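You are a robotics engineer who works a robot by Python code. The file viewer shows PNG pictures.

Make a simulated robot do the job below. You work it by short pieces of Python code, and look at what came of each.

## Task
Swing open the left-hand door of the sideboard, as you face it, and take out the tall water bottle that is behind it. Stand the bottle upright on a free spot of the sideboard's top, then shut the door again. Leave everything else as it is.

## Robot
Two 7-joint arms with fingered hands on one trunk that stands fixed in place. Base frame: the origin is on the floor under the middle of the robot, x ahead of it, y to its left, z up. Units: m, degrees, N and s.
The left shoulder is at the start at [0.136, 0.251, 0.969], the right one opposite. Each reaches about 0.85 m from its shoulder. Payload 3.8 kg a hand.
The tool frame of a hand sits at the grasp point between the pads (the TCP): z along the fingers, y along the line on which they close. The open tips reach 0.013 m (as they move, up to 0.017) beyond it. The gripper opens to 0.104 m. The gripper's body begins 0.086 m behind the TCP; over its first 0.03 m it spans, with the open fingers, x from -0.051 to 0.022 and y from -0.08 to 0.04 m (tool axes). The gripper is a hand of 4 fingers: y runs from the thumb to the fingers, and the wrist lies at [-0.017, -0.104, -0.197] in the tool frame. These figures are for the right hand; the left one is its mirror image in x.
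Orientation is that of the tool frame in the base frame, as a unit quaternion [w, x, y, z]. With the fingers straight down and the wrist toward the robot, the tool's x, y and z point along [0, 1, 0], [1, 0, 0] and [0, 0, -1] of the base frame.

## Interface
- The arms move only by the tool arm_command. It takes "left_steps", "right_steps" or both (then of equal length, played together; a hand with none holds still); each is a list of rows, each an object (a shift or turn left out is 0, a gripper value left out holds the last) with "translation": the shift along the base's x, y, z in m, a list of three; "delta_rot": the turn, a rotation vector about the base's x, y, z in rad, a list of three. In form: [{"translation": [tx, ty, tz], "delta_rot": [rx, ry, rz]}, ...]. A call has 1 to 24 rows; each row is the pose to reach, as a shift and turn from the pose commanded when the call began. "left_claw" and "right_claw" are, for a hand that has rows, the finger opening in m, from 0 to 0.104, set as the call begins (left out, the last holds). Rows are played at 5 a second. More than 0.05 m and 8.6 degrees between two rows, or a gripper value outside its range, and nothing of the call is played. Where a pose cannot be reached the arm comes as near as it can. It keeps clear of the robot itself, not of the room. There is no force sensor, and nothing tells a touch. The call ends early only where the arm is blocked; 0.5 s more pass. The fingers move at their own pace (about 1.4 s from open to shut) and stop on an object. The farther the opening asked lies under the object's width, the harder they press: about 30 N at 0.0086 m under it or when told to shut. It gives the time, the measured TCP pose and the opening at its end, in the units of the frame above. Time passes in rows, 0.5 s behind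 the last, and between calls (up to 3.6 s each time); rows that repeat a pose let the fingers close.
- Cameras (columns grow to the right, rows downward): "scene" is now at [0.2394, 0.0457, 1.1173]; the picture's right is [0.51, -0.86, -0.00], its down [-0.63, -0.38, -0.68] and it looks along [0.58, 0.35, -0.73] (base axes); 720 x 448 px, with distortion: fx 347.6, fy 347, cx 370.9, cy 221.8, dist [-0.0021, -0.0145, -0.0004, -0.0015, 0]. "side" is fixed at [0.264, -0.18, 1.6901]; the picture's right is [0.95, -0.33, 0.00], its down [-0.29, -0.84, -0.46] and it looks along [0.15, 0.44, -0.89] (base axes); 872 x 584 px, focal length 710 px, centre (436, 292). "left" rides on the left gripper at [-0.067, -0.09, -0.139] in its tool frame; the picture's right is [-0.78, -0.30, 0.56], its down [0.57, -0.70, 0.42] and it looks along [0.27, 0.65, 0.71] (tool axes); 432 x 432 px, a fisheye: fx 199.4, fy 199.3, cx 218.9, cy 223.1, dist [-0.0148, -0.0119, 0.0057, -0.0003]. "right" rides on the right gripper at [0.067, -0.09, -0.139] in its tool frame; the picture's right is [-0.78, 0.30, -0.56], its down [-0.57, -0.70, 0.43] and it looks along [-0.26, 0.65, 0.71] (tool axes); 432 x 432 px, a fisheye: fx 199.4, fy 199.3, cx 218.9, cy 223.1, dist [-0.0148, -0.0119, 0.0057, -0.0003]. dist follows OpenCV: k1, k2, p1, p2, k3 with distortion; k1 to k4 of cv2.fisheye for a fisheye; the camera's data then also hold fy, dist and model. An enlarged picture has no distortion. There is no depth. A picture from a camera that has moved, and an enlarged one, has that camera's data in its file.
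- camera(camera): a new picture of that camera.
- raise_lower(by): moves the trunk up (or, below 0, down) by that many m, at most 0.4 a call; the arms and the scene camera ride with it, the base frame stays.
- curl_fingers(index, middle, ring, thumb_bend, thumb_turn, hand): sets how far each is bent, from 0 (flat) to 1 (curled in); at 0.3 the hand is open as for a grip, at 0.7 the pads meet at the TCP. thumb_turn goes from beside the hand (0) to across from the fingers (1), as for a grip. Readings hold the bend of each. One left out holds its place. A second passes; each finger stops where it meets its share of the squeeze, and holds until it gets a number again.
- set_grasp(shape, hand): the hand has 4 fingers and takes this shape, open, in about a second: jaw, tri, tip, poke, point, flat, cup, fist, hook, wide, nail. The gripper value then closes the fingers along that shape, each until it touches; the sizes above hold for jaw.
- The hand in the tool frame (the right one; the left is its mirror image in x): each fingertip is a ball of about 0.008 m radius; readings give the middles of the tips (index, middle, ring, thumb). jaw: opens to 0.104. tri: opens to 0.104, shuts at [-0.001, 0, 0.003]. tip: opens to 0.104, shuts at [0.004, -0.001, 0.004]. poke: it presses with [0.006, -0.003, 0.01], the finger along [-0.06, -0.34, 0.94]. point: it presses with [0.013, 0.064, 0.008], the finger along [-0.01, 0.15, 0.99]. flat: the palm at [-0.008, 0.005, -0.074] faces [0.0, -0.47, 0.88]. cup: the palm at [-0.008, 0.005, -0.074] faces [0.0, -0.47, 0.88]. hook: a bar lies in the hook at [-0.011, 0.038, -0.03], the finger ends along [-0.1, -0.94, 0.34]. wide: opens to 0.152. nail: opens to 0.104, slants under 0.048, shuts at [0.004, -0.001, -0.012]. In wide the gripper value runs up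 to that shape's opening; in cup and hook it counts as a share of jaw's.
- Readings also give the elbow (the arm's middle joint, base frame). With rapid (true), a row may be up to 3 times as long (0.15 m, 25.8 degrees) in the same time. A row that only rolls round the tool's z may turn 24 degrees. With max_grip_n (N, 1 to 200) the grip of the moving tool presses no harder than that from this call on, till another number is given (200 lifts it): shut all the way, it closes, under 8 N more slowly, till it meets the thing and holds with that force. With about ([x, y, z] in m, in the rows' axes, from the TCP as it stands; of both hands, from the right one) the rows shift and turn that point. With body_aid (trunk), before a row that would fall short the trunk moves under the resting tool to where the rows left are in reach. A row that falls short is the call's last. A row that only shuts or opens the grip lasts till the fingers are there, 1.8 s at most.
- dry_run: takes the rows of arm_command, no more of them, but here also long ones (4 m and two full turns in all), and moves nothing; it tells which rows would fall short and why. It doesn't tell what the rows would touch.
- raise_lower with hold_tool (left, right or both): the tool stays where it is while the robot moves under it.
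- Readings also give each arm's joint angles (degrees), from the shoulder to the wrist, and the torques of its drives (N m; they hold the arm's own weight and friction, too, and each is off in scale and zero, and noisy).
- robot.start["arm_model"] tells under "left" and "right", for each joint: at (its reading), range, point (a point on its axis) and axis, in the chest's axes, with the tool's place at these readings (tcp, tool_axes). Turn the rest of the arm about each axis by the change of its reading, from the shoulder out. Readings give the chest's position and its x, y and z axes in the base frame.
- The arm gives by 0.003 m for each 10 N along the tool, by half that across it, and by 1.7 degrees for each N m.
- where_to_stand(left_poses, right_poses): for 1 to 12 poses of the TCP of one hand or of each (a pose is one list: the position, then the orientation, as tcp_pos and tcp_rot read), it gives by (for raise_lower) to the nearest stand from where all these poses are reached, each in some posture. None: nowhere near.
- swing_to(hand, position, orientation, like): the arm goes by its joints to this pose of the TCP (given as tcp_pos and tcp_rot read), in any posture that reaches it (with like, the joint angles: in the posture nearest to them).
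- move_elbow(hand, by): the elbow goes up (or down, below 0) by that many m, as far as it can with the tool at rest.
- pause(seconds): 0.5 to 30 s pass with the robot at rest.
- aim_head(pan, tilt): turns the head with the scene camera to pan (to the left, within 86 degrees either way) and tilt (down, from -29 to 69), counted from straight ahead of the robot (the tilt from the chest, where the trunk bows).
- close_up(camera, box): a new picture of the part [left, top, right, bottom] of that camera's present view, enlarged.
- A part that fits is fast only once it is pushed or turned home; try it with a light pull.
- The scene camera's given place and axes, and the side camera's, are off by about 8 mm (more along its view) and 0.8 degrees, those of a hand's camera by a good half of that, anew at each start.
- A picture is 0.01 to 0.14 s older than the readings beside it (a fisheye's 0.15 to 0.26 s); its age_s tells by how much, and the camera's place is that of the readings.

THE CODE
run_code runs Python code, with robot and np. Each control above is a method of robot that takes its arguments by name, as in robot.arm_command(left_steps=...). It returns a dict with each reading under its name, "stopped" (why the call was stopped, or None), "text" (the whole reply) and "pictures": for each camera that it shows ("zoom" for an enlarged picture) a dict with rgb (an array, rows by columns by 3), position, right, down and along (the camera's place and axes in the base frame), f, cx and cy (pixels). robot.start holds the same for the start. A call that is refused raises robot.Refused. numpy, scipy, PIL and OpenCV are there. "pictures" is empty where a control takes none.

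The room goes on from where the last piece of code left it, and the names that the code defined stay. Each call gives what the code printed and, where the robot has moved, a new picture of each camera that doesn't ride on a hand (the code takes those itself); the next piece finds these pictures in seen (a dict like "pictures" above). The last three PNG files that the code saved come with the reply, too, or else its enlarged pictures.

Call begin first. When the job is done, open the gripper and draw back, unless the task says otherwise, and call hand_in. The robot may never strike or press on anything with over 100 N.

Request:
begin()

```text
The code runs in /workdir/runs/start0.
t: 0.0
left_tcp_pos: [0.3881, 0.3779, 1.1151]
left_tcp_rot: [0.0, 0.707, 0.707, -0.001]
left_opening: 0.1036
left_shape: jaw
left_bend: [0.3, 0.3, 0.3, 0.3, 0.98]
left_fingertips: [[-0.0116, 0.0588, 0.0029], [0.0105, 0.0597, 0.0042], [0.0348, 0.0602, 0.0003], [0.0005, -0.0599, 0.0009]]
left_joint angles: [169.4, 73.5, -82.5, 111.1, 108.8, -115.6, 42.4]
left_joint torques: [5.07, -8.86, 2.64, -3.06, -0.32, 0.51, 0.06]
left_elbow: [0.1926, 0.549, 1.0746]
right_tcp_pos: [0.6119, -0.0992, 1.0571]
right_tcp_rot: [0.0, 0.707, 0.707, -0.001]
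right_opening: 0.1036
right_shape: jaw
right_bend: [0.3, 0.3, 0.3, 0.3, 0.98]
right_fingertips: [[0.012, 0.0591, 0.0033], [-0.0111, 0.0601, 0.0045], [-0.0345, 0.0594, -0.0003], [-0.0001, -0.0597, 0.0009]]
right_joint angles: [121.8, 18.7, -53.7, 88.8, 64.6, -115.6, 57.0]
right_joint torques: [16.29, 1.04, 6.09, -0.5, -0.65, 0.31, 0.04]
right_elbow: [0.4338, -0.3299, 1.0611]
trunk travel left (down, up): [-0.125, 0.631]
chest position: [0.1204, 0.0015, 0.9741]
chest axes: [[0.9494, -0.0003, -0.3141], [0.0, 1.0, -0.001], [0.3141, 0.001, 0.9494]]
head pan, tilt: [30.9, 46.9]
at 0 s; pictures: scene, side
```

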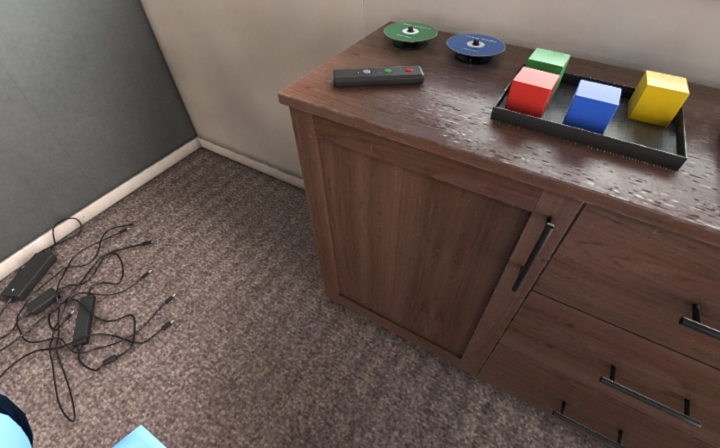

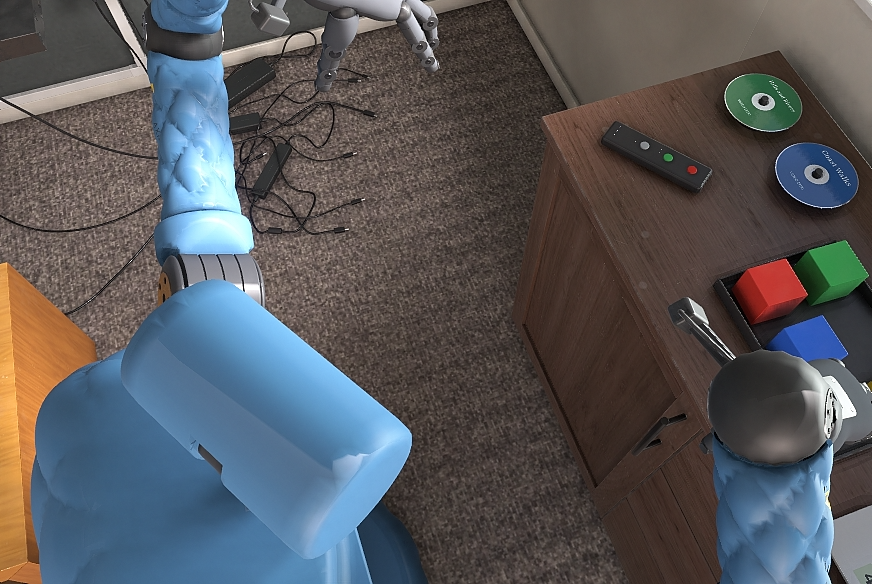

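```python
import json, os
print(robot.start.keys())
print(robot.start['arm_model'])
for k,v in robot.start['pictures'].items():
    print(k,{a:b for a,b in v.items() if a!='rgb'})
from PIL import Image
P={}
def save(p,name):
    Image.fromarray(np.asarray(p['rgb']).astype(np.uint8)).save(name+'.png'); P[name]=p
save(robot.start['pictures']['scene'],'s0'); save(robot.start['pictures']['side'],'side0')
r=robot.aim_head(pan=0,tilt=45); print(r['text'])
save(robot.camera(camera='scene')['pictures']['scene'],'s1')
r=robot.aim_head(pan=-35,tilt=40)
save(robot.camera(camera='scene')['pictures']['scene'],'s2')
save(robot.camera(camera='right')['pictures']['right'],'r0')
```

```text
dict_keys(['stopped', 'text', 't', 'left_tcp_pos', 'left_tcp_rot', 'left_opening', 'left_shape', 'left_bend', 'left_fingertips', 'left_joint angles', 'left_joint torques', 'left_elbow', 'right_tcp_pos', 'right_tcp_rot', 'right_opening', 'right_shape', 'right_bend', 'right_fingertips', 'right_joint angles', 'right_joint torques', 'right_elbow', 'trunk travel left (down, up)', 'chest position', 'chest axes', 'head pan, tilt', 'pictures', 'arm_model'])
{'left': {'at': [169.38, 73.47, -82.5, 111.07, 108.85, -115.58, 42.38], 'range': [[-66.0, 170.0], [-23.0, 147.0], [-147.0, 147.0], [2.0, 144.0], [-164.0, 164.0], [-115.0, 115.0], [-172.0, 172.0]], 'point': [[0.0153, 0.1806, 0.0001], [0.0153, 0.2497, 0.0002], [0.0202, 0.3424, 0.0274], [0.0329, 0.5503, 0.1191], [0.0368, 0.5158, 0.2126], [0.0412, 0.3926, 0.3731], [0.0865, 0.3926, 0.3419]], 'axis': [[0.0003, -1.0, -0.001], [-0.9837, -0.0005, 0.1797], [-0.0508, -0.9584, -0.2809], [0.9978, -0.0368, -0.0552], [-0.0214, 0.6087, -0.7931], [-0.3817, -0.7382, -0.5562], [-0.8242, -0.0005, 0.5663]], 'slides': [False, False, False, False, False, False, False], 'tcp': [0.2026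, 0.3759, 0.2199], 'tool_axes': [[0.0, 1.0, 0.0008], [0.9483, -0.0003, 0.3175], [0.3175, 0.0008, -0.9483]]}, 'right': {'at': [121.78, 18.67, -53.71, 88.81, 64.64, -115.62, 57.03], 'range': [[-66.0, 170.0], [-23.0, 147.0], [-147.0, 147.0], [2.0, 144.0], [-164.0, 164.0], [-115.0, 115.0], [-172.0, 172.0]], 'point': [[0.0154, -0.1826, -0.0002], [0.0154, -0.2516, -0.0003], [0.0931, -0.2826, 0.0483], [0.2715, -0.3323, 0.1806], [0.2879, -0.2703, 0.2569], [0.2719, -0.1172, 0.3884], [0.3172, -0.1172, 0.3572]], 'axis': [[0.0003, -1.0, -0.001], [0.5306, 0.001, -0.8476], [0.8031, -0.3203, 0.5024], [-0.5881, -0.5614, 0.5822], [-0.0788, 0.7562, 0.6496], [0.4754, -0.5442, 0.6912], [0.8241, 0.0006, -0.5664]], 'slides': [False, False, False, False, False, False, False], 'tcp': [0.4333, -0.1003, 0.2351], 'tool_axes': [[-0.0005, 1.0, 0.0005], [0.9483, 0.0003, 0.3173], [0.3173, 0.0006, -0.9483]]}}
scene {'position': array([0.2394, 0.0457, 1.1173]), 'right': array([ 0.5128, -0.8585, -0.0015]), 'down': array([-0.6302, -0.3753, -0.6798]), 'along': array([ 0.583 ,  0.3495, -0.7334]), 'f': 347.6, 'cx': 370.9, 'cy': 221.8, 'fy': 347.0, 'dist': array([-0.0021, -0.0145, -0.0004, -0.0015,  0.    ]), 'model': 'radial', 'age_s': 0.04}
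right {'position': array([ 0.5212, -0.0307,  1.1983]), 'right': array([ 0.2987, -0.7738,  0.5586]), 'down': array([-0.7021, -0.5746, -0.4206]), 'along': array([ 0.6464, -0.2666, -0.7149]), 'f': 199.4, 'cx': 218.9, 'cy': 223.1, 'fy': 199.3, 'dist': array([-0.0148, -0.0119,  0.0057, -0.0003]), 'model': 'fisheye', 'age_s': 0.197}
left {'position': array([0.298 , 0.3105, 1.2538]), 'right': array([-0.2974, -0.7762, -0.5559]), 'down': array([-0.7008,  0.5729, -0.4249]), 'along': array([ 0.6483,  0.2633, -0.7144]), 'f': 199.4, 'cx': 218.9, 'cy': 223.1, 'fy': 199.3, 'dist': array([-0.0148, -0.0119,  0.0057, -0.0003]), 'model': 'fisheye', 'age_s': 0.182}
side {'position': array([ 0.264 , -0.18  ,  1.6901]), 'right': array([ 0.9452, -0.3265,  0.    ]), 'down': array([-0.2894, -0.8377, -0.4631]), 'along': array([ 0.1512,  0.4377, -0.8863]), 'f': 709.9, 'cx': 436.0, 'cy': 292.0, 'age_s': 0.037}
t: 1.4
left_tcp_pos: [0.3884, 0.3779, 1.1148]
left_tcp_rot: [0.0, 0.707, 0.707, -0.001]
left_opening: 0.1036
left_shape: jaw
left_bend: [0.3, 0.3, 0.3, 0.3, 0.98]
left_fingertips: [[-0.0116, 0.0588, 0.0029], [0.0105, 0.0597, 0.0042], [0.0348, 0.0602, 0.0003], [0.0005, -0.0599, 0.0009]]
left_joint angles: [169.3, 73.5, -82.5, 111.0, 108.8, -115.5, 42.4]
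left_joint torques: [5.05, -8.6, 2.69, -3.04, -0.31, 0.5, 0.04]
left_elbow: [0.1926, 0.549, 1.0746]
right_tcp_pos: [0.6115, -0.0992, 1.0569]
right_tcp_rot: [0.0, 0.707, 0.707, -0.001]
right_opening: 0.1036
right_shape: jaw
right_bend: [0.3, 0.3, 0.3, 0.3, 0.98]
right_fingertips: [[0.012, 0.0591, 0.0033], [-0.0111, 0.0601, 0.0045], [-0.0345, 0.0594, -0.0003], [-0.0001, -0.0597, 0.0009]]
right_joint angles: [121.8, 18.6, -53.7, 88.9, 64.7, -115.7, 57.1]
right_joint torques: [15.87, 1.01, 6.27, -0.6, -0.62, 0.34, 0.05]
right_elbow: [0.4338, -0.3299, 1.0611]
trunk travel left (down, up): [-0.125, 0.631]
chest position: [0.1204, 0.0015, 0.9741]
chest axes: [[0.9494, -0.0003, -0.3141], [0.0, 1.0, -0.001], [0.3141, 0.0009, 0.9494]]
head pan, tilt: [0.0, 45.0]
at 3 s; pictures: scene, side, s1.png, s2.png, r0.png
```

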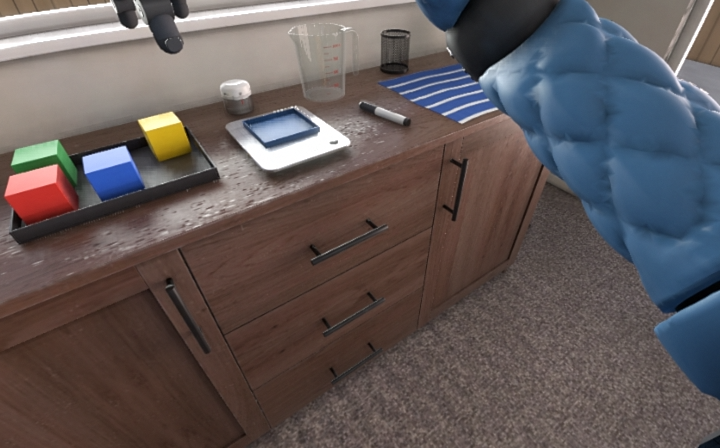

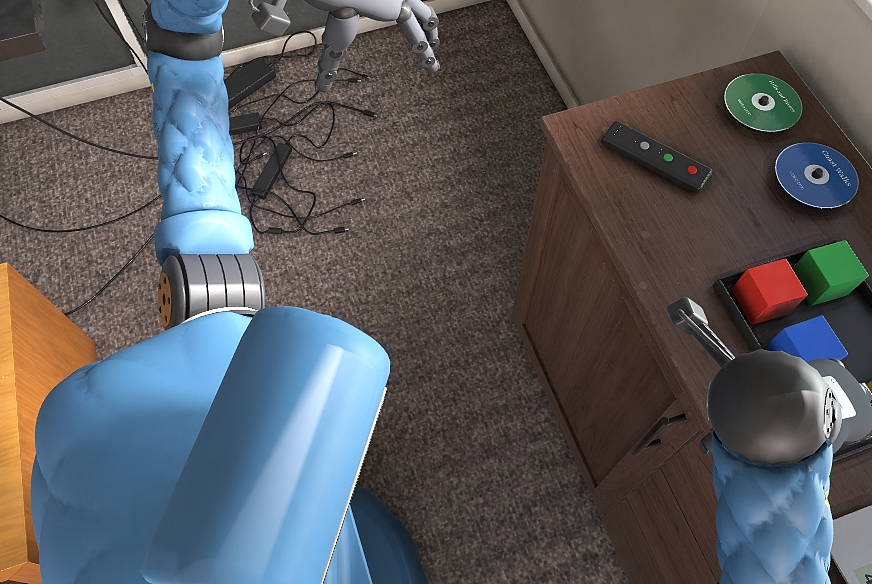

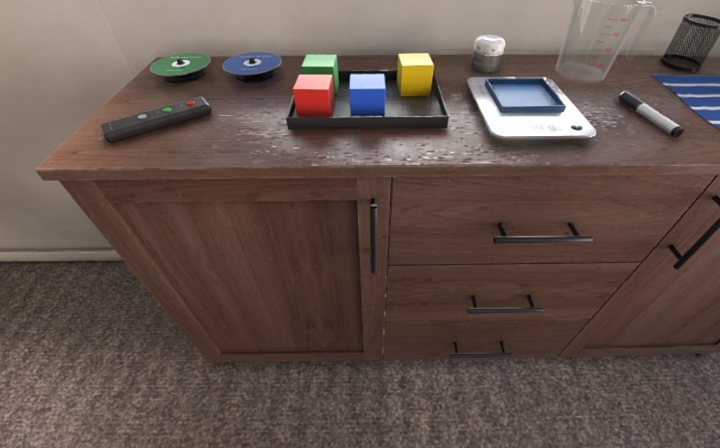

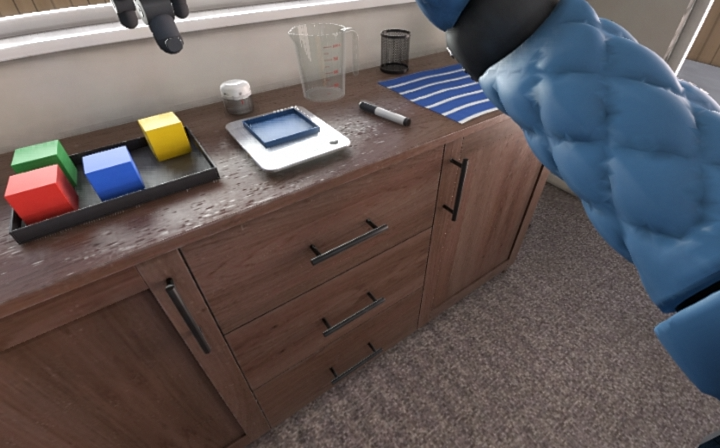

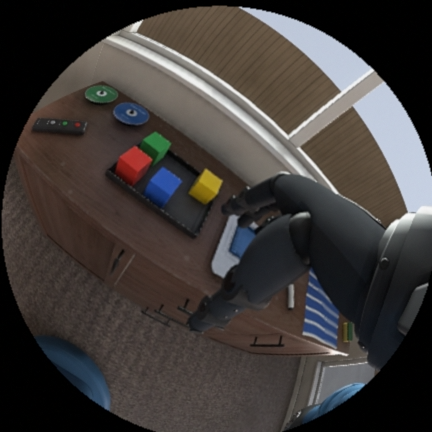

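```python
import cv2
from scipy.spatial.transform import Rotation as R
def ray(p,u,v):
    if isinstance(p,str): p=P[p]
    K=np.array([[p['f'],0,p['cx']],[0,p.get('fy',p['f']),p['cy']],[0,0,1.]])
    pt=np.array([[[u,v]]],float)
    if p.get('model')=='fisheye':
        x=cv2.fisheye.undistortPoints(pt,K,np.array(p['dist'],float).reshape(4,1))[0,0]
    elif p.get('dist') is not None:
        x=cv2.undistortPoints(pt,K,np.array(p['dist'],float))[0,0]
    else: x=np.array([(u-p['cx'])/p['f'],(v-p['cy'])/p.get('fy',p['f'])])
    d=np.array(p['right'])*x[0]+np.array(p['down'])*x[1]+np.array(p['along'])
    return np.array(p['position'],float),d/np.linalg.norm(d)
def tri(*obs):
    A=np.zeros((3,3));b=np.zeros(3);rs=[ray(*o) for o in obs]
    for o,d in rs:
        M=np.eye(3)-np.outer(d,d);A+=M;b+=M@o
    x=np.linalg.solve(A,b)
    return x.round(4),[round(float(np.linalg.norm(np.cross(x-o,d))),4) for o,d in rs]
def onp(p,u,v,ax,val):
    o,d=ray(p,u,v);return (o+d*(val-o[ax])/d[ax]).round(4)
def proj(p,X):
    if isinstance(p,str): p=P[p]
    X=np.atleast_2d(np.array(X,float))-np.array(p['position'])
    c=np.stack([X@np.array(p['right']),X@np.array(p['down']),X@np.array(p['along'])],1)
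    K=np.array([[p['f'],0,p['cx']],[0,p.get('fy',p['f']),p['cy']],[0,0,1.]])
    if p.get('model')=='fisheye':
        return cv2.fisheye.projectPoints(c.reshape(-1,1,3),np.zeros(3),np.zeros(3),K,np.array(p['dist'],float))[0].reshape(-1,2)
    return cv2.projectPoints(c,np.zeros(3),np.zeros(3),K,np.array(p.get('dist',np.zeros(5)) if p.get('dist') is not None else np.zeros(5),float))[0].reshape(-1,2)
def cam(c,name):
    p=robot.camera(camera=c)['pictures'][c]; save(p,name); return p
def zoom(c,box,name):
    r=robot.close_up(camera=c,box=box); p=r['pictures']['zoom']; save(p,name); return p
def brief(r):
    print('stopped',r.get('stopped'),'t',r.get('t'))
    for h in ('left','right'):
        print(h,r[h+'_tcp_pos'],r[h+'_tcp_rot'],r[h+'_opening'],'q',r[h+'_joint angles'],'tq',r[h+'_joint torques'],'el',r[h+'_elbow'])
    print('chest',r['chest position'],r['trunk travel left (down, up)'])
print('corner',tri(('s0',279,95),('side0',542,118),('s1',37,170)))
print('back corner',tri(('s0',392,21),('side0',779,51),('s1',157,58)))
print('handle top',tri(('s0',552,224),('side0',684,416),('s1',373,205),('s2',168,287)))
print('handle bot',tri(('s0',514,290),('side0',633,452),('s1',373,272),('s2',208,352)))
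print('remote red',tri(('s0',409,70),('side0',692,170),('s1',190,103)))
robot.aim_head(pan=10,tilt=48)
zoom('side',[580,360,740,520],'z0')
zoom('scene',[340,140,520,280],'z1')
cam('scene','s3')
```

```text
corner (array([0.6786, 0.506 , 0.8033]), [0.0015, 0.0044, 0.0029])
back corner (array([1.1154, 0.5063, 0.8101]), [0.0036, 0.0048, 0.0058])
handle top (array([ 0.6934, -0.0024,  0.7178]), [0.0073, 0.0035, 0.001, 0.0084])
handle bot (array([ 0.655 , -0.003 ,  0.5757]), [0.0023, 0.0012, 0.0007, 0.0036])
remote red (array([0.8419, 0.3205, 0.8287]), [0.002, 0.0048, 0.0035])
at 4 s; pictures: scene, side, z0.png, z1.png, s3.png
```

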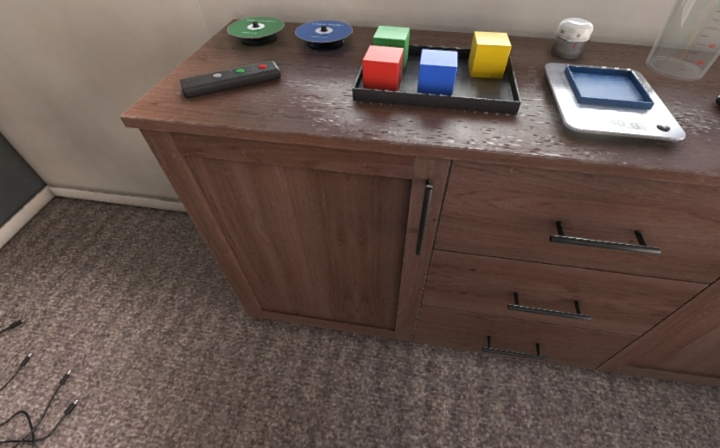

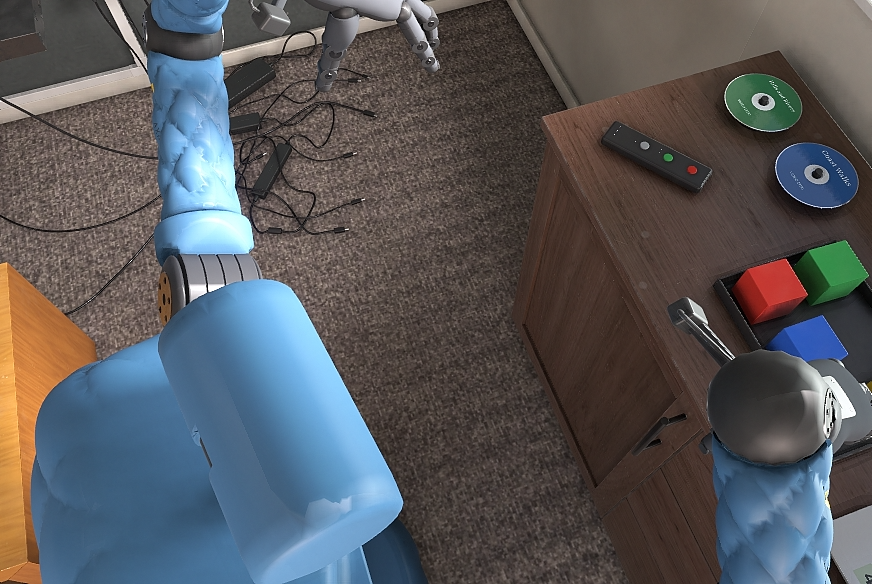

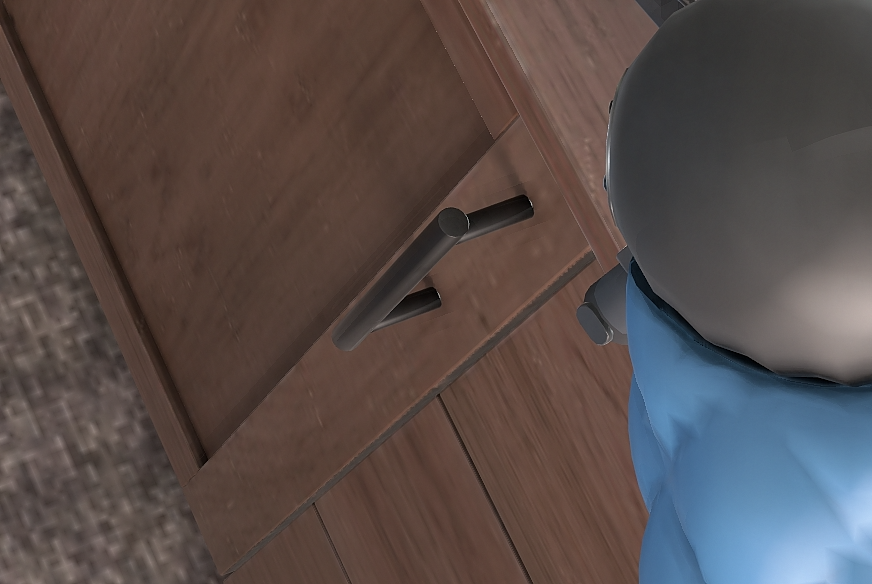

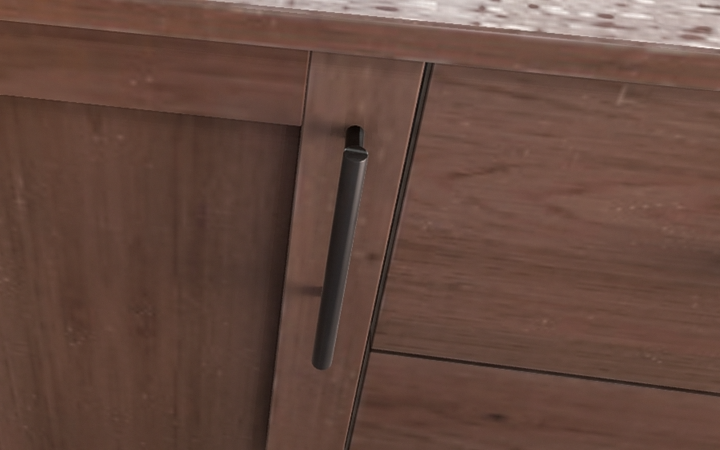

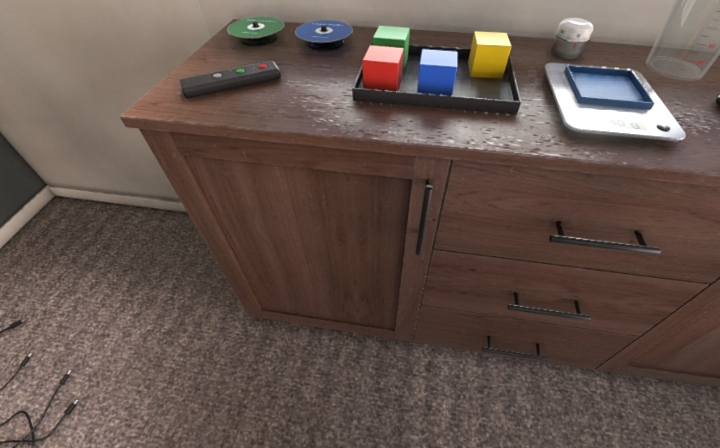

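```python
print('bar top',tri(('z0',453,222),('z1',356,155)))
print('bar bot',tri(('z0',345,339),('z1',322,363)))
print('post foot',tri(('z0',528,206),('z1',355,131)))
print('drawer gap',tri(('z0',440,396),('z1',371,350)))
print('panel corner',tri(('z0',494,140),('z1',301,126)))
robot.aim_head(pan=35,tilt=50)
cam('scene','s4')
zoom('scene',[270,60,450,330],'z2')
zoom('side',[470,90,650,370],'z3')
robot.aim_head(pan=80,tilt=50)
cam('scene','s5')
```

```text
bar top (array([ 0.656 , -0.004 ,  0.7471]), [0.0006, 0.0006])
bar bot (array([ 0.6581, -0.0043,  0.5762]), [0.0, 0.0])
post foot (array([ 0.6939, -0.0038,  0.7289]), [0.0012, 0.0012])
drawer gap (array([ 0.6975, -0.0358,  0.5448]), [0.0002, 0.0002])
panel corner (array([0.6947, 0.0243, 0.7275]), [0.001, 0.001])
at 7 s; pictures: scene, side, z2.png, z3.png, s5.png
```

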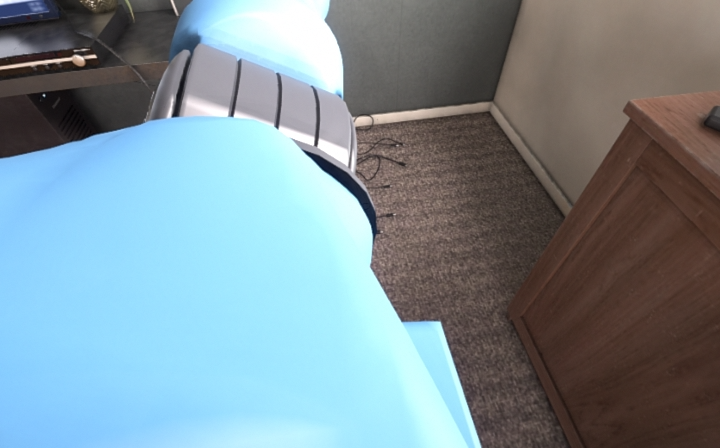

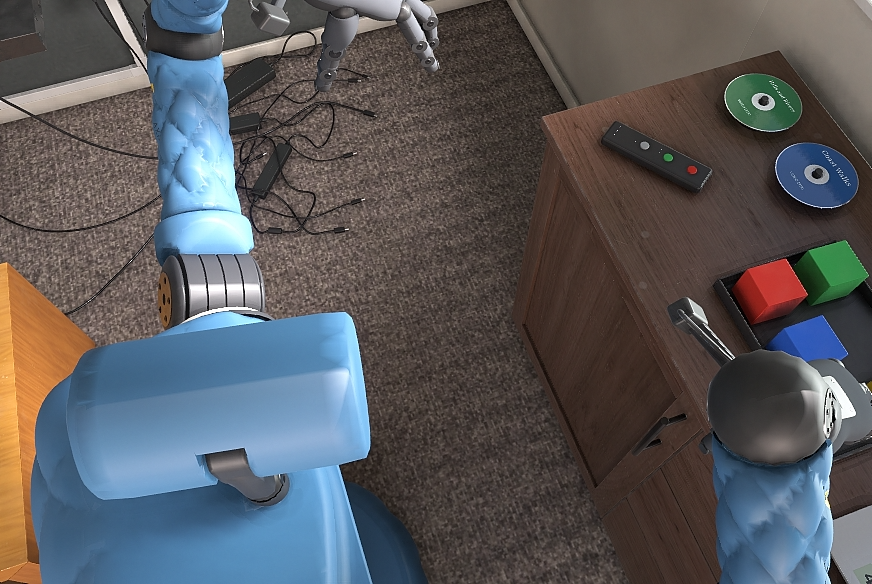

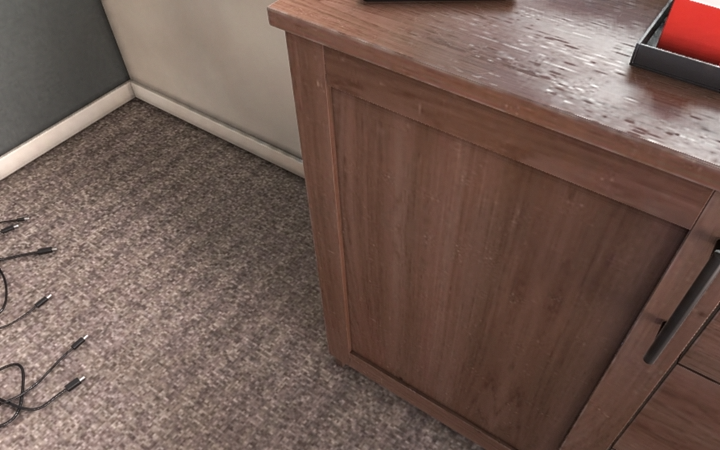

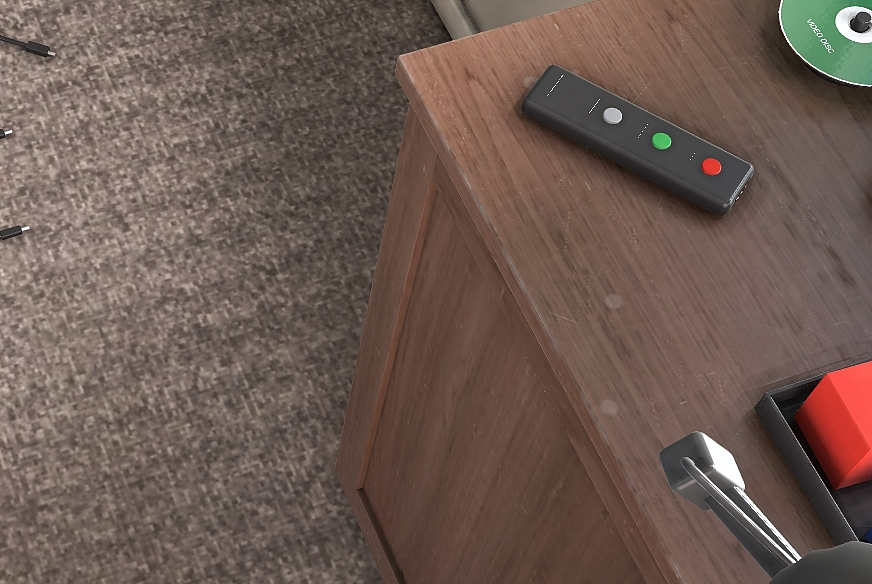

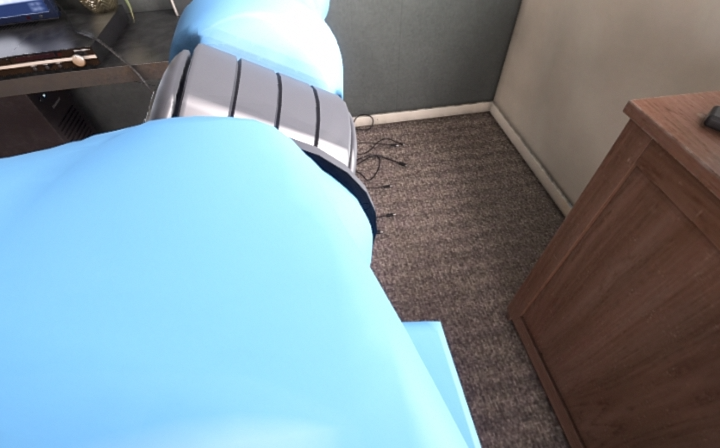

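```python
print('top corner',tri(('z2',268,8),('z3',398,57)))
print('panel LL',tri(('z2',351,352),('z3',357,489)))
print('panel UL',tri(('z2',329,86),('z3',439,185)))
for u,v in [(286,33),(303,170),(330,355)]: print(onp('z2',u,v,0,0.696))
for u,v in [(409,104),(370,300),(336,478)]: print(onp('z3',u,v,0,0.696))
print(onp('s3',412,341,0,0.696),onp('s3',452,161,0,0.696))
print('base front',[onp('side0',u,v,2,0.3) for u,v in [(360,490),(400,520),(420,570)]])
print('cube',[onp('side0',u,v,2,0.0) for u,v in [(95,345),(65,313)]])
import inspect
print([m for m in dir(robot) if not m.startswith('_')])
```

```text
top corner (array([0.6774, 0.5037, 0.8077]), [0.0037, 0.0037])
panel LL (array([0.7019, 0.4445, 0.1171]), [0.0008, 0.0008])
panel UL (array([0.6953, 0.4371, 0.7245]), [0.0062, 0.0062])
[0.696  0.5045 0.7717]
[0.696  0.5062 0.5644]
[0.696  0.4984 0.0638]
[0.696  0.4974 0.7484]
[0.696  0.4928 0.4597]
[0.696  0.4834 0.072 ]
[ 0.696  -0.0325  0.0825] [ 0.696  -0.0335  0.7736]
base front [array([0.222 , 0.1472, 0.3   ]), array([0.2779, 0.0687, 0.3   ]), array([ 0.2856, -0.0276,  0.3   ])]
cube [array([-0.3314,  0.7964,  0.    ]), array([-0.3958,  0.9158,  0.    ])]
['Refused', 'start']
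at 7 s; pictures: none, as the robot has not moved
```

```python
robot.aim_head(pan=30,tilt=69)
cam('scene','s6')
p=cam('left','l0')
Image.fromarray(p['rgb']).resize((864,864),Image.LANCZOS).save('l0b.png')
p=cam('right','r0')
Image.fromarray(p['rgb']).resize((864,864),Image.LANCZOS).save('r0b.png')
os.remove('l0.png');os.remove('r0.png')
```

```text
at 9 s; pictures: scene, side, s6.png, l0b.png, r0b.png
```

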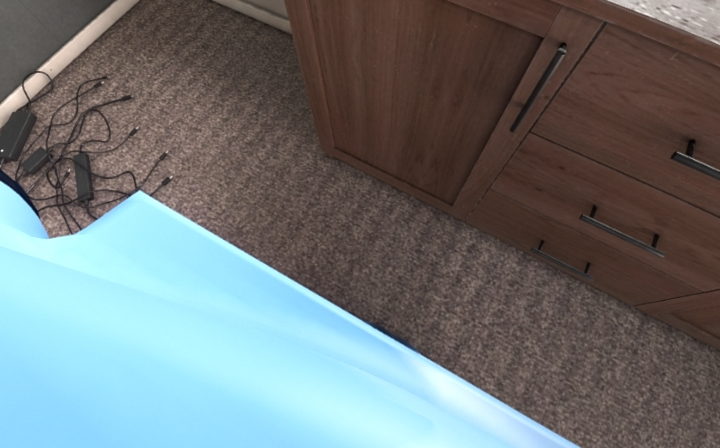

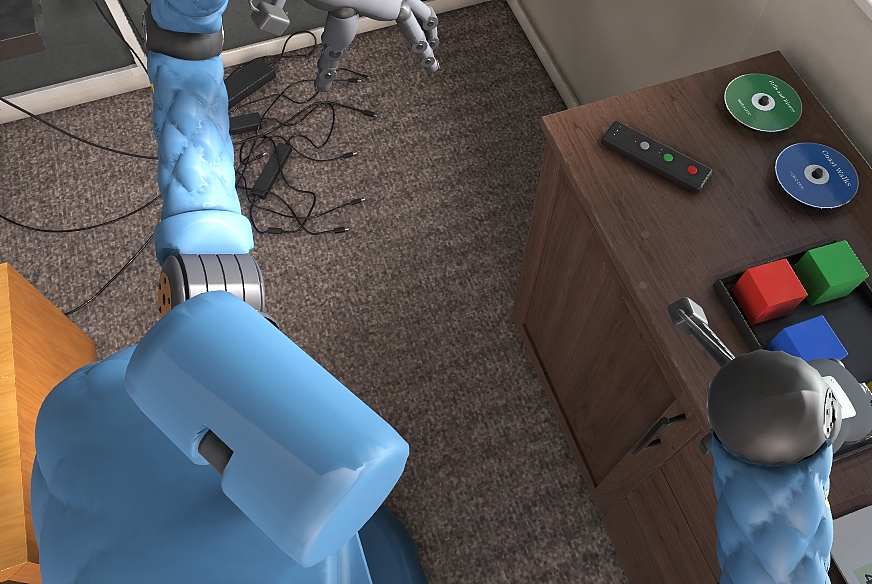

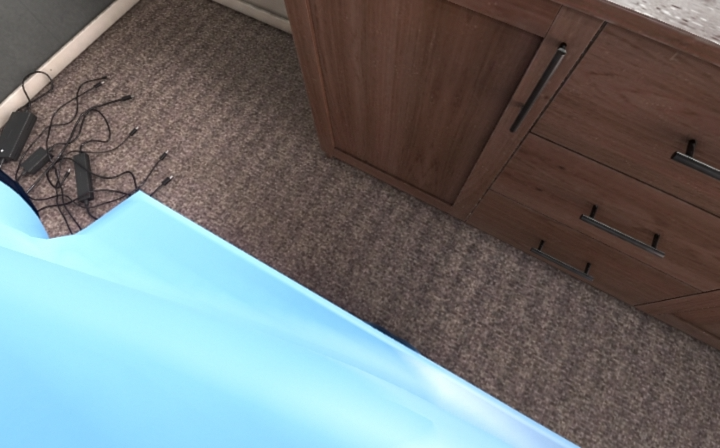

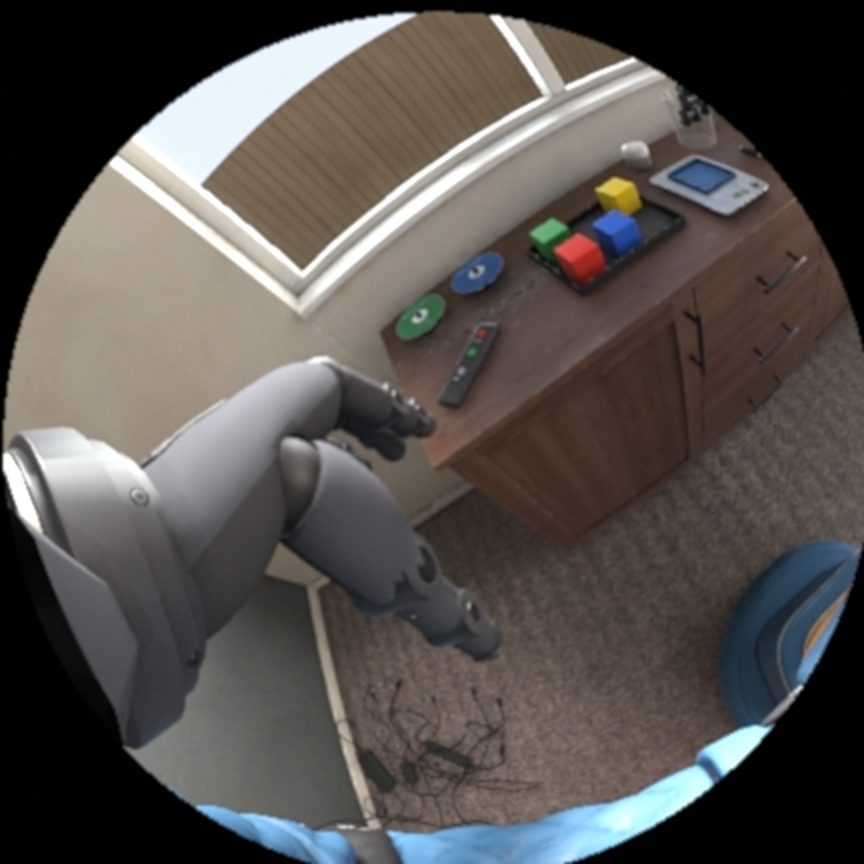

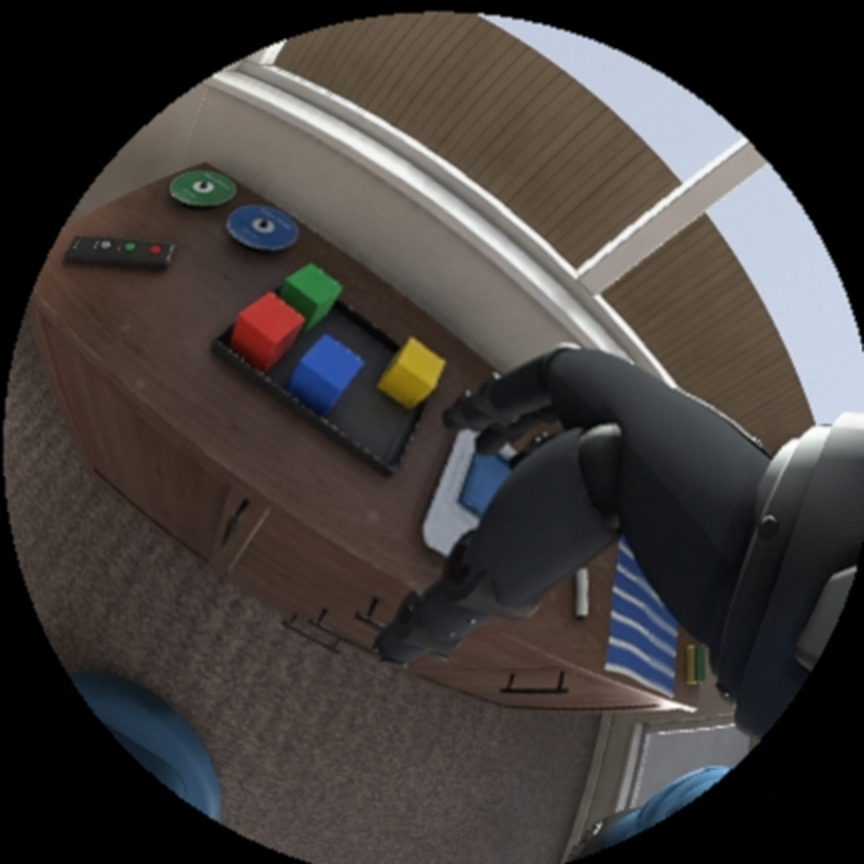

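```python
H=np.array([0.70,0.49])
for z in (0.1,0.2,0.3):
    print(z)
    for nm,pts in (('l0',[(735,720),(720,670),(730,610),(770,565),(820,541),(860,545)]),('r0',[(70,674),(120,677),(170,705),(205,750),(221,810)])):
        X=[onp(nm,u/2,v/2,2,z)[:2] for u,v in pts]
        print(nm,[(x.round(3).tolist(),round(np.linalg.norm(x-H),3)) for x in X])
    X=[onp('side0',u,v,2,z)[:2] for u,v in [(352,484),(380,497),(400,520),(415,550),(425,583)]]
    print('side',[(x.round(3).tolist(),round(np.linalg.norm(x-H),3)) for x in X])
print('chest corner',tri(('s6',139,190),('s5',440,321),('s0',141,425)))

AM=robot.start['arm_model']
def fk(hand,q,chest_p,chest_ax):
    m=AM[hand];Rm=np.eye(3);t=np.zeros(3);pts=[]
    for i in range(7):
        p=np.array(m['point'][i]);a=np.array(m['axis'][i]);a=a/np.linalg.norm(a)
        pts.append(Rm@p+t)
        Ri=R.from_rotvec(a*np.radians(q[i]-m['at'][i])).as_matrix()
        t=Rm@(p-Ri@p)+t;Rm=Rm@Ri
    C=np.array(chest_ax).T
    tcp=C@(Rm@np.array(m['tcp'])+t)+chest_p
    Rt=C@Rm@np.array(m['tool_axes']).T
    return tcp,Rt,np.array([C@p+chest_p for p in pts])
s=robot.start
for h in('left','right'):
    a,b,c=fk(h,s[h+'_joint angles'],np.array(s['chest position']),s['chest axes']);print(a,b.round(2),c.round(3))
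```

```text
0.1
l0 [([-0.024, 0.282], np.float64(0.753)), ([0.135, 0.262], np.float64(0.609)), ([0.265, 0.163], np.float64(0.544)), ([0.295, 0.002], np.float64(0.634)), ([0.244, -0.166], np.float64(0.799)), ([0.141, -0.272], np.float64(0.945))]
r0 [([0.198, 0.204], np.float64(0.578)), ([0.286, 0.082], np.float64(0.581)), ([0.298, -0.062], np.float64(0.682)), ([0.229, -0.188], np.float64(0.826)), ([0.068, -0.287], np.float64(1.001))]
side [([0.203, 0.213], np.float64(0.569)), ([0.253, 0.165], np.float64(0.552)), ([0.28, 0.104], np.float64(0.57)), ([0.291, 0.036], np.float64(0.611)), ([0.29, -0.033], np.float64(0.664))]
0.2
l0 [([0.004, 0.284], np.float64(0.726)), ([0.149, 0.266], np.float64(0.595)), ([0.268, 0.176], np.float64(0.534)), ([0.296, 0.029], np.float64(0.613)), ([0.249, -0.125], np.float64(0.763)), ([0.155, -0.221], np.float64(0.896))]
r0 [([0.228, 0.182], np.float64(0.564)), ([0.307, 0.072], np.float64(0.574)), ([0.318, -0.059], np.float64(0.668)), ([0.255, -0.174], np.float64(0.799)), ([0.11, -0.263], np.float64(0.957))]
side [([0.207, 0.188], np.float64(0.578)), ([0.254, 0.144], np.float64(0.565)), ([0.279, 0.087], np.float64(0.583)), ([0.29, 0.022], np.float64(0.623)), ([0.289, -0.042], np.float64(0.673))]
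0.3
l0 [([0.032, 0.287], np.float64(0.698)), ([0.163, 0.27], np.float64(0.58)), ([0.271, 0.189], np.float64(0.524)), ([0.296, 0.055], np.float64(0.593)), ([0.254, -0.084], np.float64(0.727)), ([0.168, -0.171], np.float64(0.848))]
r0 [([0.257, 0.161], np.float64(0.552)), ([0.328, 0.062], np.float64(0.567)), ([0.339, -0.056], np.float64(0.655)), ([0.282, -0.16], np.float64(0.773)), ([0.151, -0.24], np.float64(0.913))]
side [([0.21, 0.163], np.float64(0.589)), ([0.255, 0.122], np.float64(0.578)), ([0.278, 0.069], np.float64(0.596)), ([0.288, 0.008], np.float64(0.634)), ([0.287, -0.052], np.float64(0.681))]
chest corner (array([0.222 , 0.1429, 0.9622]), [0.0015, 0.0008, 0.0015])
[0.38177238 0.37778641 1.1188326 ] [[-0.  1.  0.]
 [ 1.  0. -0.]
 [-0.  0. -1.]] [[0.135 0.182 0.969]
 [0.135 0.251 0.969]
 [0.148 0.344 0.993]
 [0.189 0.552 1.076]
 [0.222 0.518 1.164]
 [0.277 0.395 1.315]
 [0.31  0.395 1.271]]
[ 0.60582194 -0.09898279  1.06160955] [[ 0.  1.  0.]
 [ 1. -0. -0.]
 [-0.  0. -1.]] [[ 0.135 -0.181  0.969]
 [ 0.135 -0.25   0.969]
 [ 0.224 -0.281  0.991]
 [ 0.435 -0.331  1.061]
 [ 0.474 -0.269  1.128]
 [ 0.501 -0.116  1.258]
 [ 0.534 -0.116  1.214]]
at 9 s; pictures: none, as the robot has not moved
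```

```python
from scipy.optimize import least_squares
def quat(Rm):
    q=R.from_matrix(Rm).as_quat();return [float(q[3]),float(q[0]),float(q[1]),float(q[2])]
def mat(q): return R.from_quat([q[1],q[2],q[3],q[0]]).as_matrix()
def side_grip(hand,yaw,pitch=0,roll=0):
    # tool z horizontal along yaw, pitched down by pitch; index finger up
    z=np.array([1,0,0.]);x=np.array([0,0,-1. if hand=='left' else 1.]);y=np.cross(z,x)
    return R.from_euler('ZYX',[yaw,pitch,roll],degrees=True).as_matrix()@np.stack([x,y,z],1)
def ik(hand,pos,Rt,q0,cp,ca,w=0.0003):
    lo,hi=np.array(AM[hand]['range']).T
    def f(q):
        a,b,c=fk(hand,q,cp,ca)
        return np.r_[(a-pos),0.2*R.from_matrix(b@Rt.T).as_rotvec(),w*np.radians(q-q0)]
    r=least_squares(f,np.clip(q0,lo+1,hi-1),bounds=(lo,hi),x_scale=50)
    return r.x,np.linalg.norm(r.fun[:6]),fk(hand,r.x,cp,ca)[2]
cp=np.array(s['chest position']);ca=s['chest axes']
HB=np.array([0.657,-0.004,0.66]);HG=np.array([0.703,0.49,0])
def door(th,p):
    return R.from_euler('z',-th,degrees=True).apply(np.array(p)-HG)+HG
np.set_printoptions(suppress=True,linewidth=200)
for yaw0,pit in [(0,0),(0,25),(-20,0),(-20,25),(15,0)]:
    print('yaw0',yaw0,'pitch',pit)
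    q=np.array([20,30,-20,90,0,0,0.])
    for th in range(0,100,15):
        q,e,c=ik('left',door(th,HB),side_grip('left',yaw0-th,pit),q,cp,ca)
        print(th,q.round(0),round(e,4),'el',c[3].round(2),'wr',c[5].round(2))
print([onp('side0',8,263,2,z) for z in (0.45,0.6,0.75)],[onp('side0',95,345,2,z) for z in (0,0.1,0.3)])
```

```text
yaw0 0 pitch 0
0 [ 40. -23. -43.  51.  89.  85.   7.] 0.0 el [0.26 0.11 0.71] wr [ 0.46 -0.11  0.64]
15 [ 18.  -0. -56.  95.  90.  78.  -5.] 0.0 el [0.15 0.22 0.65] wr [ 0.31 -0.03  0.64]
30 [  4.  26. -64. 119.  88.  73.  -0.] 0.0 el [0.08 0.37 0.67] wr [0.19 0.09 0.64]
45 [ -4.  56. -69. 128.  78.  74.  22.] 0.0 el [0.07 0.5  0.78] wr [0.11 0.24 0.64]
60 [ -8.  80. -74. 119.  63.  82.  51.] 0.0 el [0.1  0.56 0.89] wr [0.06 0.4  0.64]
75 [ -9.  89. -75.  95.  50.  96.  77.] 0.0 el [0.13 0.57 0.94] wr [0.06 0.57 0.64]
90 [  0.  81. -73.  53.  38. 114. 106.] 0.0 el [0.12 0.56 0.89] wr [0.1  0.73 0.64]
yaw0 0 pitch 25
0 [ 40. -23. -41.  67. 109.  89. -26.] 0.0 el [0.27 0.11 0.71] wr [ 0.47 -0.11  0.73]
15 [ 20.  -3. -55. 107. 111.  88. -39.] 0.0 el [0.16 0.21 0.65] wr [ 0.32 -0.03  0.73]
30 [  5.  23. -63. 134. 112.  82. -37.] 0.0 el [0.08 0.35 0.67] wr [0.2  0.09 0.73]
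45 [-32.  48. -39. 144.  99.  53. -16.] 0.004 el [-0.03  0.48  0.81] wr [0.12 0.23 0.72]
60 [-39.  94. -49. 136.  81.  76.  26.] 0.0 el [0.14 0.57 0.95] wr [0.07 0.39 0.73]
75 [-43. 108. -56. 112.  66.  91.  52.] 0.0 el [0.21 0.57 0.99] wr [0.07 0.56 0.73]
90 [-46. 103. -49.  75.  53. 101.  76.] 0.0 el [0.19 0.57 0.97] wr [0.1  0.72 0.73]
yaw0 -20 pitch 0
0 [ 22. -23. -25.  75.  69.  45.   2.] 0.0 el [0.18 0.11 0.68] wr [ 0.44 -0.03  0.64]
15 [ -2.  -8. -31. 106.  76.  29.  -3.] 0.0 el [0.05 0.19 0.66] wr [0.31 0.05 0.64]
30 [-17.  21. -32. 124.  74.  26.  14.] 0.0 el [-0.02  0.35  0.7 ] wr [0.21 0.17 0.64]
45 [-26.  59. -36. 127.  59.  44.  47.] 0.0 el [0.03 0.52 0.82] wr [0.14 0.31 0.64]
60 [-33.  85. -40. 114.  46.  71.  70.] 0.0 el [0.11 0.57 0.92] wr [0.12 0.46 0.64]
75 [-33.  90. -40.  88.  32.  92.  90.] 0.0 el [0.13 0.57 0.94] wr [0.13 0.61 0.64]
90 [-15.  74. -25.  47.   0. 115. 120.] 0.0102 el [0.1  0.56 0.87] wr [0.18 0.75 0.65]
yaw0 -20 pitch 25
0 [ 24. -23. -29.  87. 107.  59. -47.] 0.0 el [0.19 0.11 0.68] wr [ 0.45 -0.04  0.73]
15 [  5.  -3. -40. 119. 122.  55. -60.] 0.0 el [0.08 0.21 0.65] wr [0.32 0.05 0.73]
30 [-12.  24. -38. 140. 131.  45. -57.] 0.0 el [0.   0.37 0.7 ] wr [0.22 0.16 0.73]
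45 [-48.  34.  -3. 144. 144.   6. -57.] 0.0019 el [-0.1   0.43  0.83] wr [0.15 0.3  0.72]
60 [-66.  36.  29. 131. 149. -34. -50.] 0.0 el [-0.11  0.45  0.92] wr [0.12 0.45 0.73]
75 [-66.  46.  43. 105. 154. -67. -52.] 0.0 el [-0.07  0.5   0.93] wr [0.13 0.6  0.73]
90 [-52.  66.  34.  66. 156. -98. -61.] 0.0 el [0.03 0.55 0.91] wr [0.17 0.75 0.73]
yaw0 15 pitch 0
0 [ 66. -23. -90.  35. 153. 112.  23.] 0.0162 el [0.35 0.1  0.78] wr [ 0.48 -0.14  0.65]
15 [ 40.  -2. -79.  82. 112. 115.   1.] 0.0 el [0.26 0.21 0.67] wr [ 0.33 -0.08  0.64]
30 [ 32.  20. -93. 112. 102. 115.  -2.] 0.0 el [0.21 0.33 0.66] wr [0.2  0.04 0.64]
45 [  28.   45. -108.  126.   90.  110.   11.] 0.0 el [0.17 0.46 0.72] wr [0.1  0.18 0.64]
60 [  27.   71. -119.  122.   76.  103.   37.] 0.0 el [0.14 0.55 0.84] wr [0.04 0.35 0.64]
75 [  28.   86. -120.  101.   64.  102.   68.] 0.0 el [0.13 0.57 0.92] wr [0.03 0.52 0.64]
90 [  26.   83. -116.   63.   60.  115.   97.] 0.0 el [0.13 0.57 0.9 ] wr [0.06 0.7  0.64]
[array([-0.3177,  0.7761,  0.45  ]), array([-0.2473,  0.6605,  0.6   ]), array([-0.1769,  0.5448,  0.75  ])] [array([-0.3314,  0.7964,  0.    ]), array([-0.2962,  0.7386,  0.1   ]), array([-0.2257,  0.6231,  0.3   ])]
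at 9 s; pictures: none, as the robot has not moved
```

```python
stage=np.array([0.42,0.22,0.70]);Rs=side_grip('left',-20,0)
q1,e,c=ik('left',stage,Rs,np.array([0,15,-35,110,75,35,0.]),cp,ca);print(q1.round(),e,c.round(2))
q0=np.array(s['left_joint angles'])
for t in np.linspace(0,1,9):
    a,b,c=fk('left',q0+(q1-q0)*t,cp,ca);print(a.round(2),'el',c[3].round(2),'wr',c[5].round(2))
print(robot.where_to_stand(left_poses=[list(door(th,HB))+quat(side_grip('left',-15-th,0)) for th in (0,15,30,45,60,75,85)])['text'])
```

```text
[-25.  17. -24. 134.  84.  46.   3.] 3.683887721619273e-07 [[ 0.13  0.18  0.97]
 [ 0.13  0.25  0.97]
 [ 0.07  0.28  0.9 ]
 [-0.06  0.34  0.72]
 [ 0.02  0.29  0.69]
 [ 0.2   0.19  0.68]
 [ 0.25  0.21  0.68]]
[0.38 0.38 1.12] el [0.19 0.55 1.08] wr [0.28 0.39 1.31]
[0.47 0.28 1.06] el [0.25 0.54 1.07] wr [0.38 0.34 1.26]
[0.52 0.18 0.98] el [0.32 0.51 1.02] wr [0.46 0.29 1.16]
[0.51 0.08 0.91] el [0.35 0.49 0.94] wr [0.49 0.25 1.05]
[0.49 0.   0.88] el [0.34 0.46 0.84] wr [0.48 0.22 0.94]
[ 0.48 -0.02  0.87] el [0.29 0.43 0.75] wr [0.44 0.2  0.84]
[0.49 0.01 0.85] el [0.19 0.4  0.69] wr [0.38 0.19 0.76]
[0.49 0.1  0.79] el [0.06 0.37 0.68] wr [0.29 0.18 0.71]
[0.42 0.22 0.7 ] el [-0.06  0.34  0.72] wr [0.2  0.19 0.68]
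by: 0.0
at 9 s; pictures: scene, side
```

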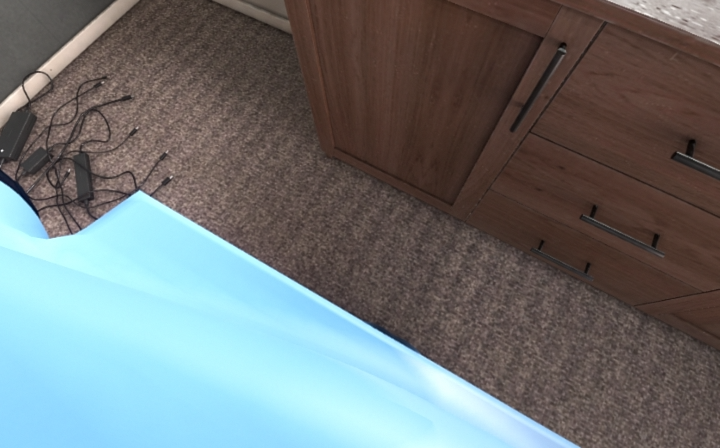

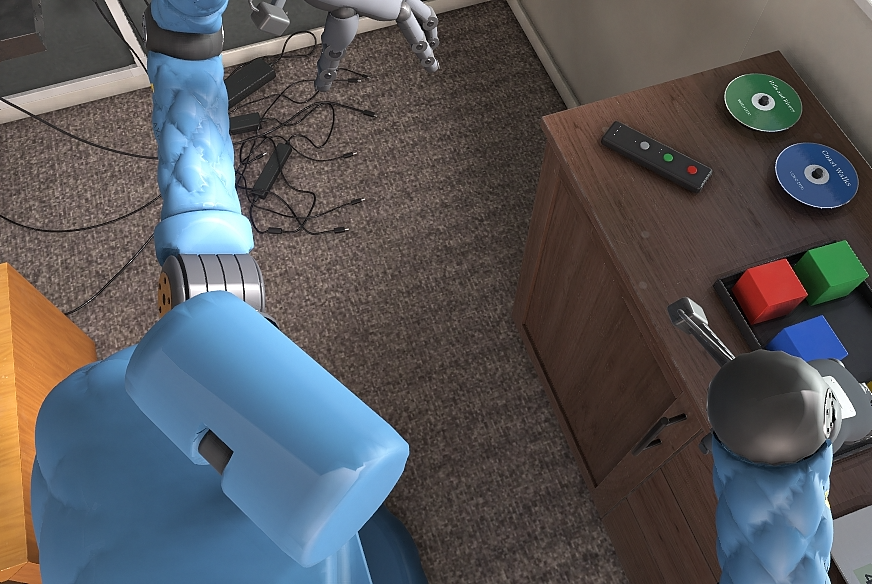

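```python
robot.aim_head(pan=20,tilt=55)
st=robot.swing_to(hand='left',position=stage.tolist(),orientation=quat(Rs),like=[-20,20,-30,133,84,46,3])
brief(st)
```

```text
stopped None t 17.9
left [0.4198, 0.2193, 0.7002] [0.696, 0.123, 0.696, -0.123] 0.1036 q [-24.8, 19.6, -25.6, 134.3, 83.8, 48.7, 2.8] tq [-2.97, 1.04, -0.49, 7.02, -0.83, 0.04, -0.07] el [-0.0542, 0.3484, 0.7249]
right [0.6102, -0.0991, 1.0582] [0.0, 0.707, 0.707, -0.001] 0.1036 q [122.0, 18.7, -54.0, 88.6, 64.9, -115.5, 57.0] tq [15.48, 1.22, 6.29, -0.6, -0.61, 0.33, 0.03] el [0.4333, -0.3312, 1.0601]
chest [0.1207, -0.0002, 0.9729] [-0.125, 0.631]
at 18 s; pictures: scene, side
```

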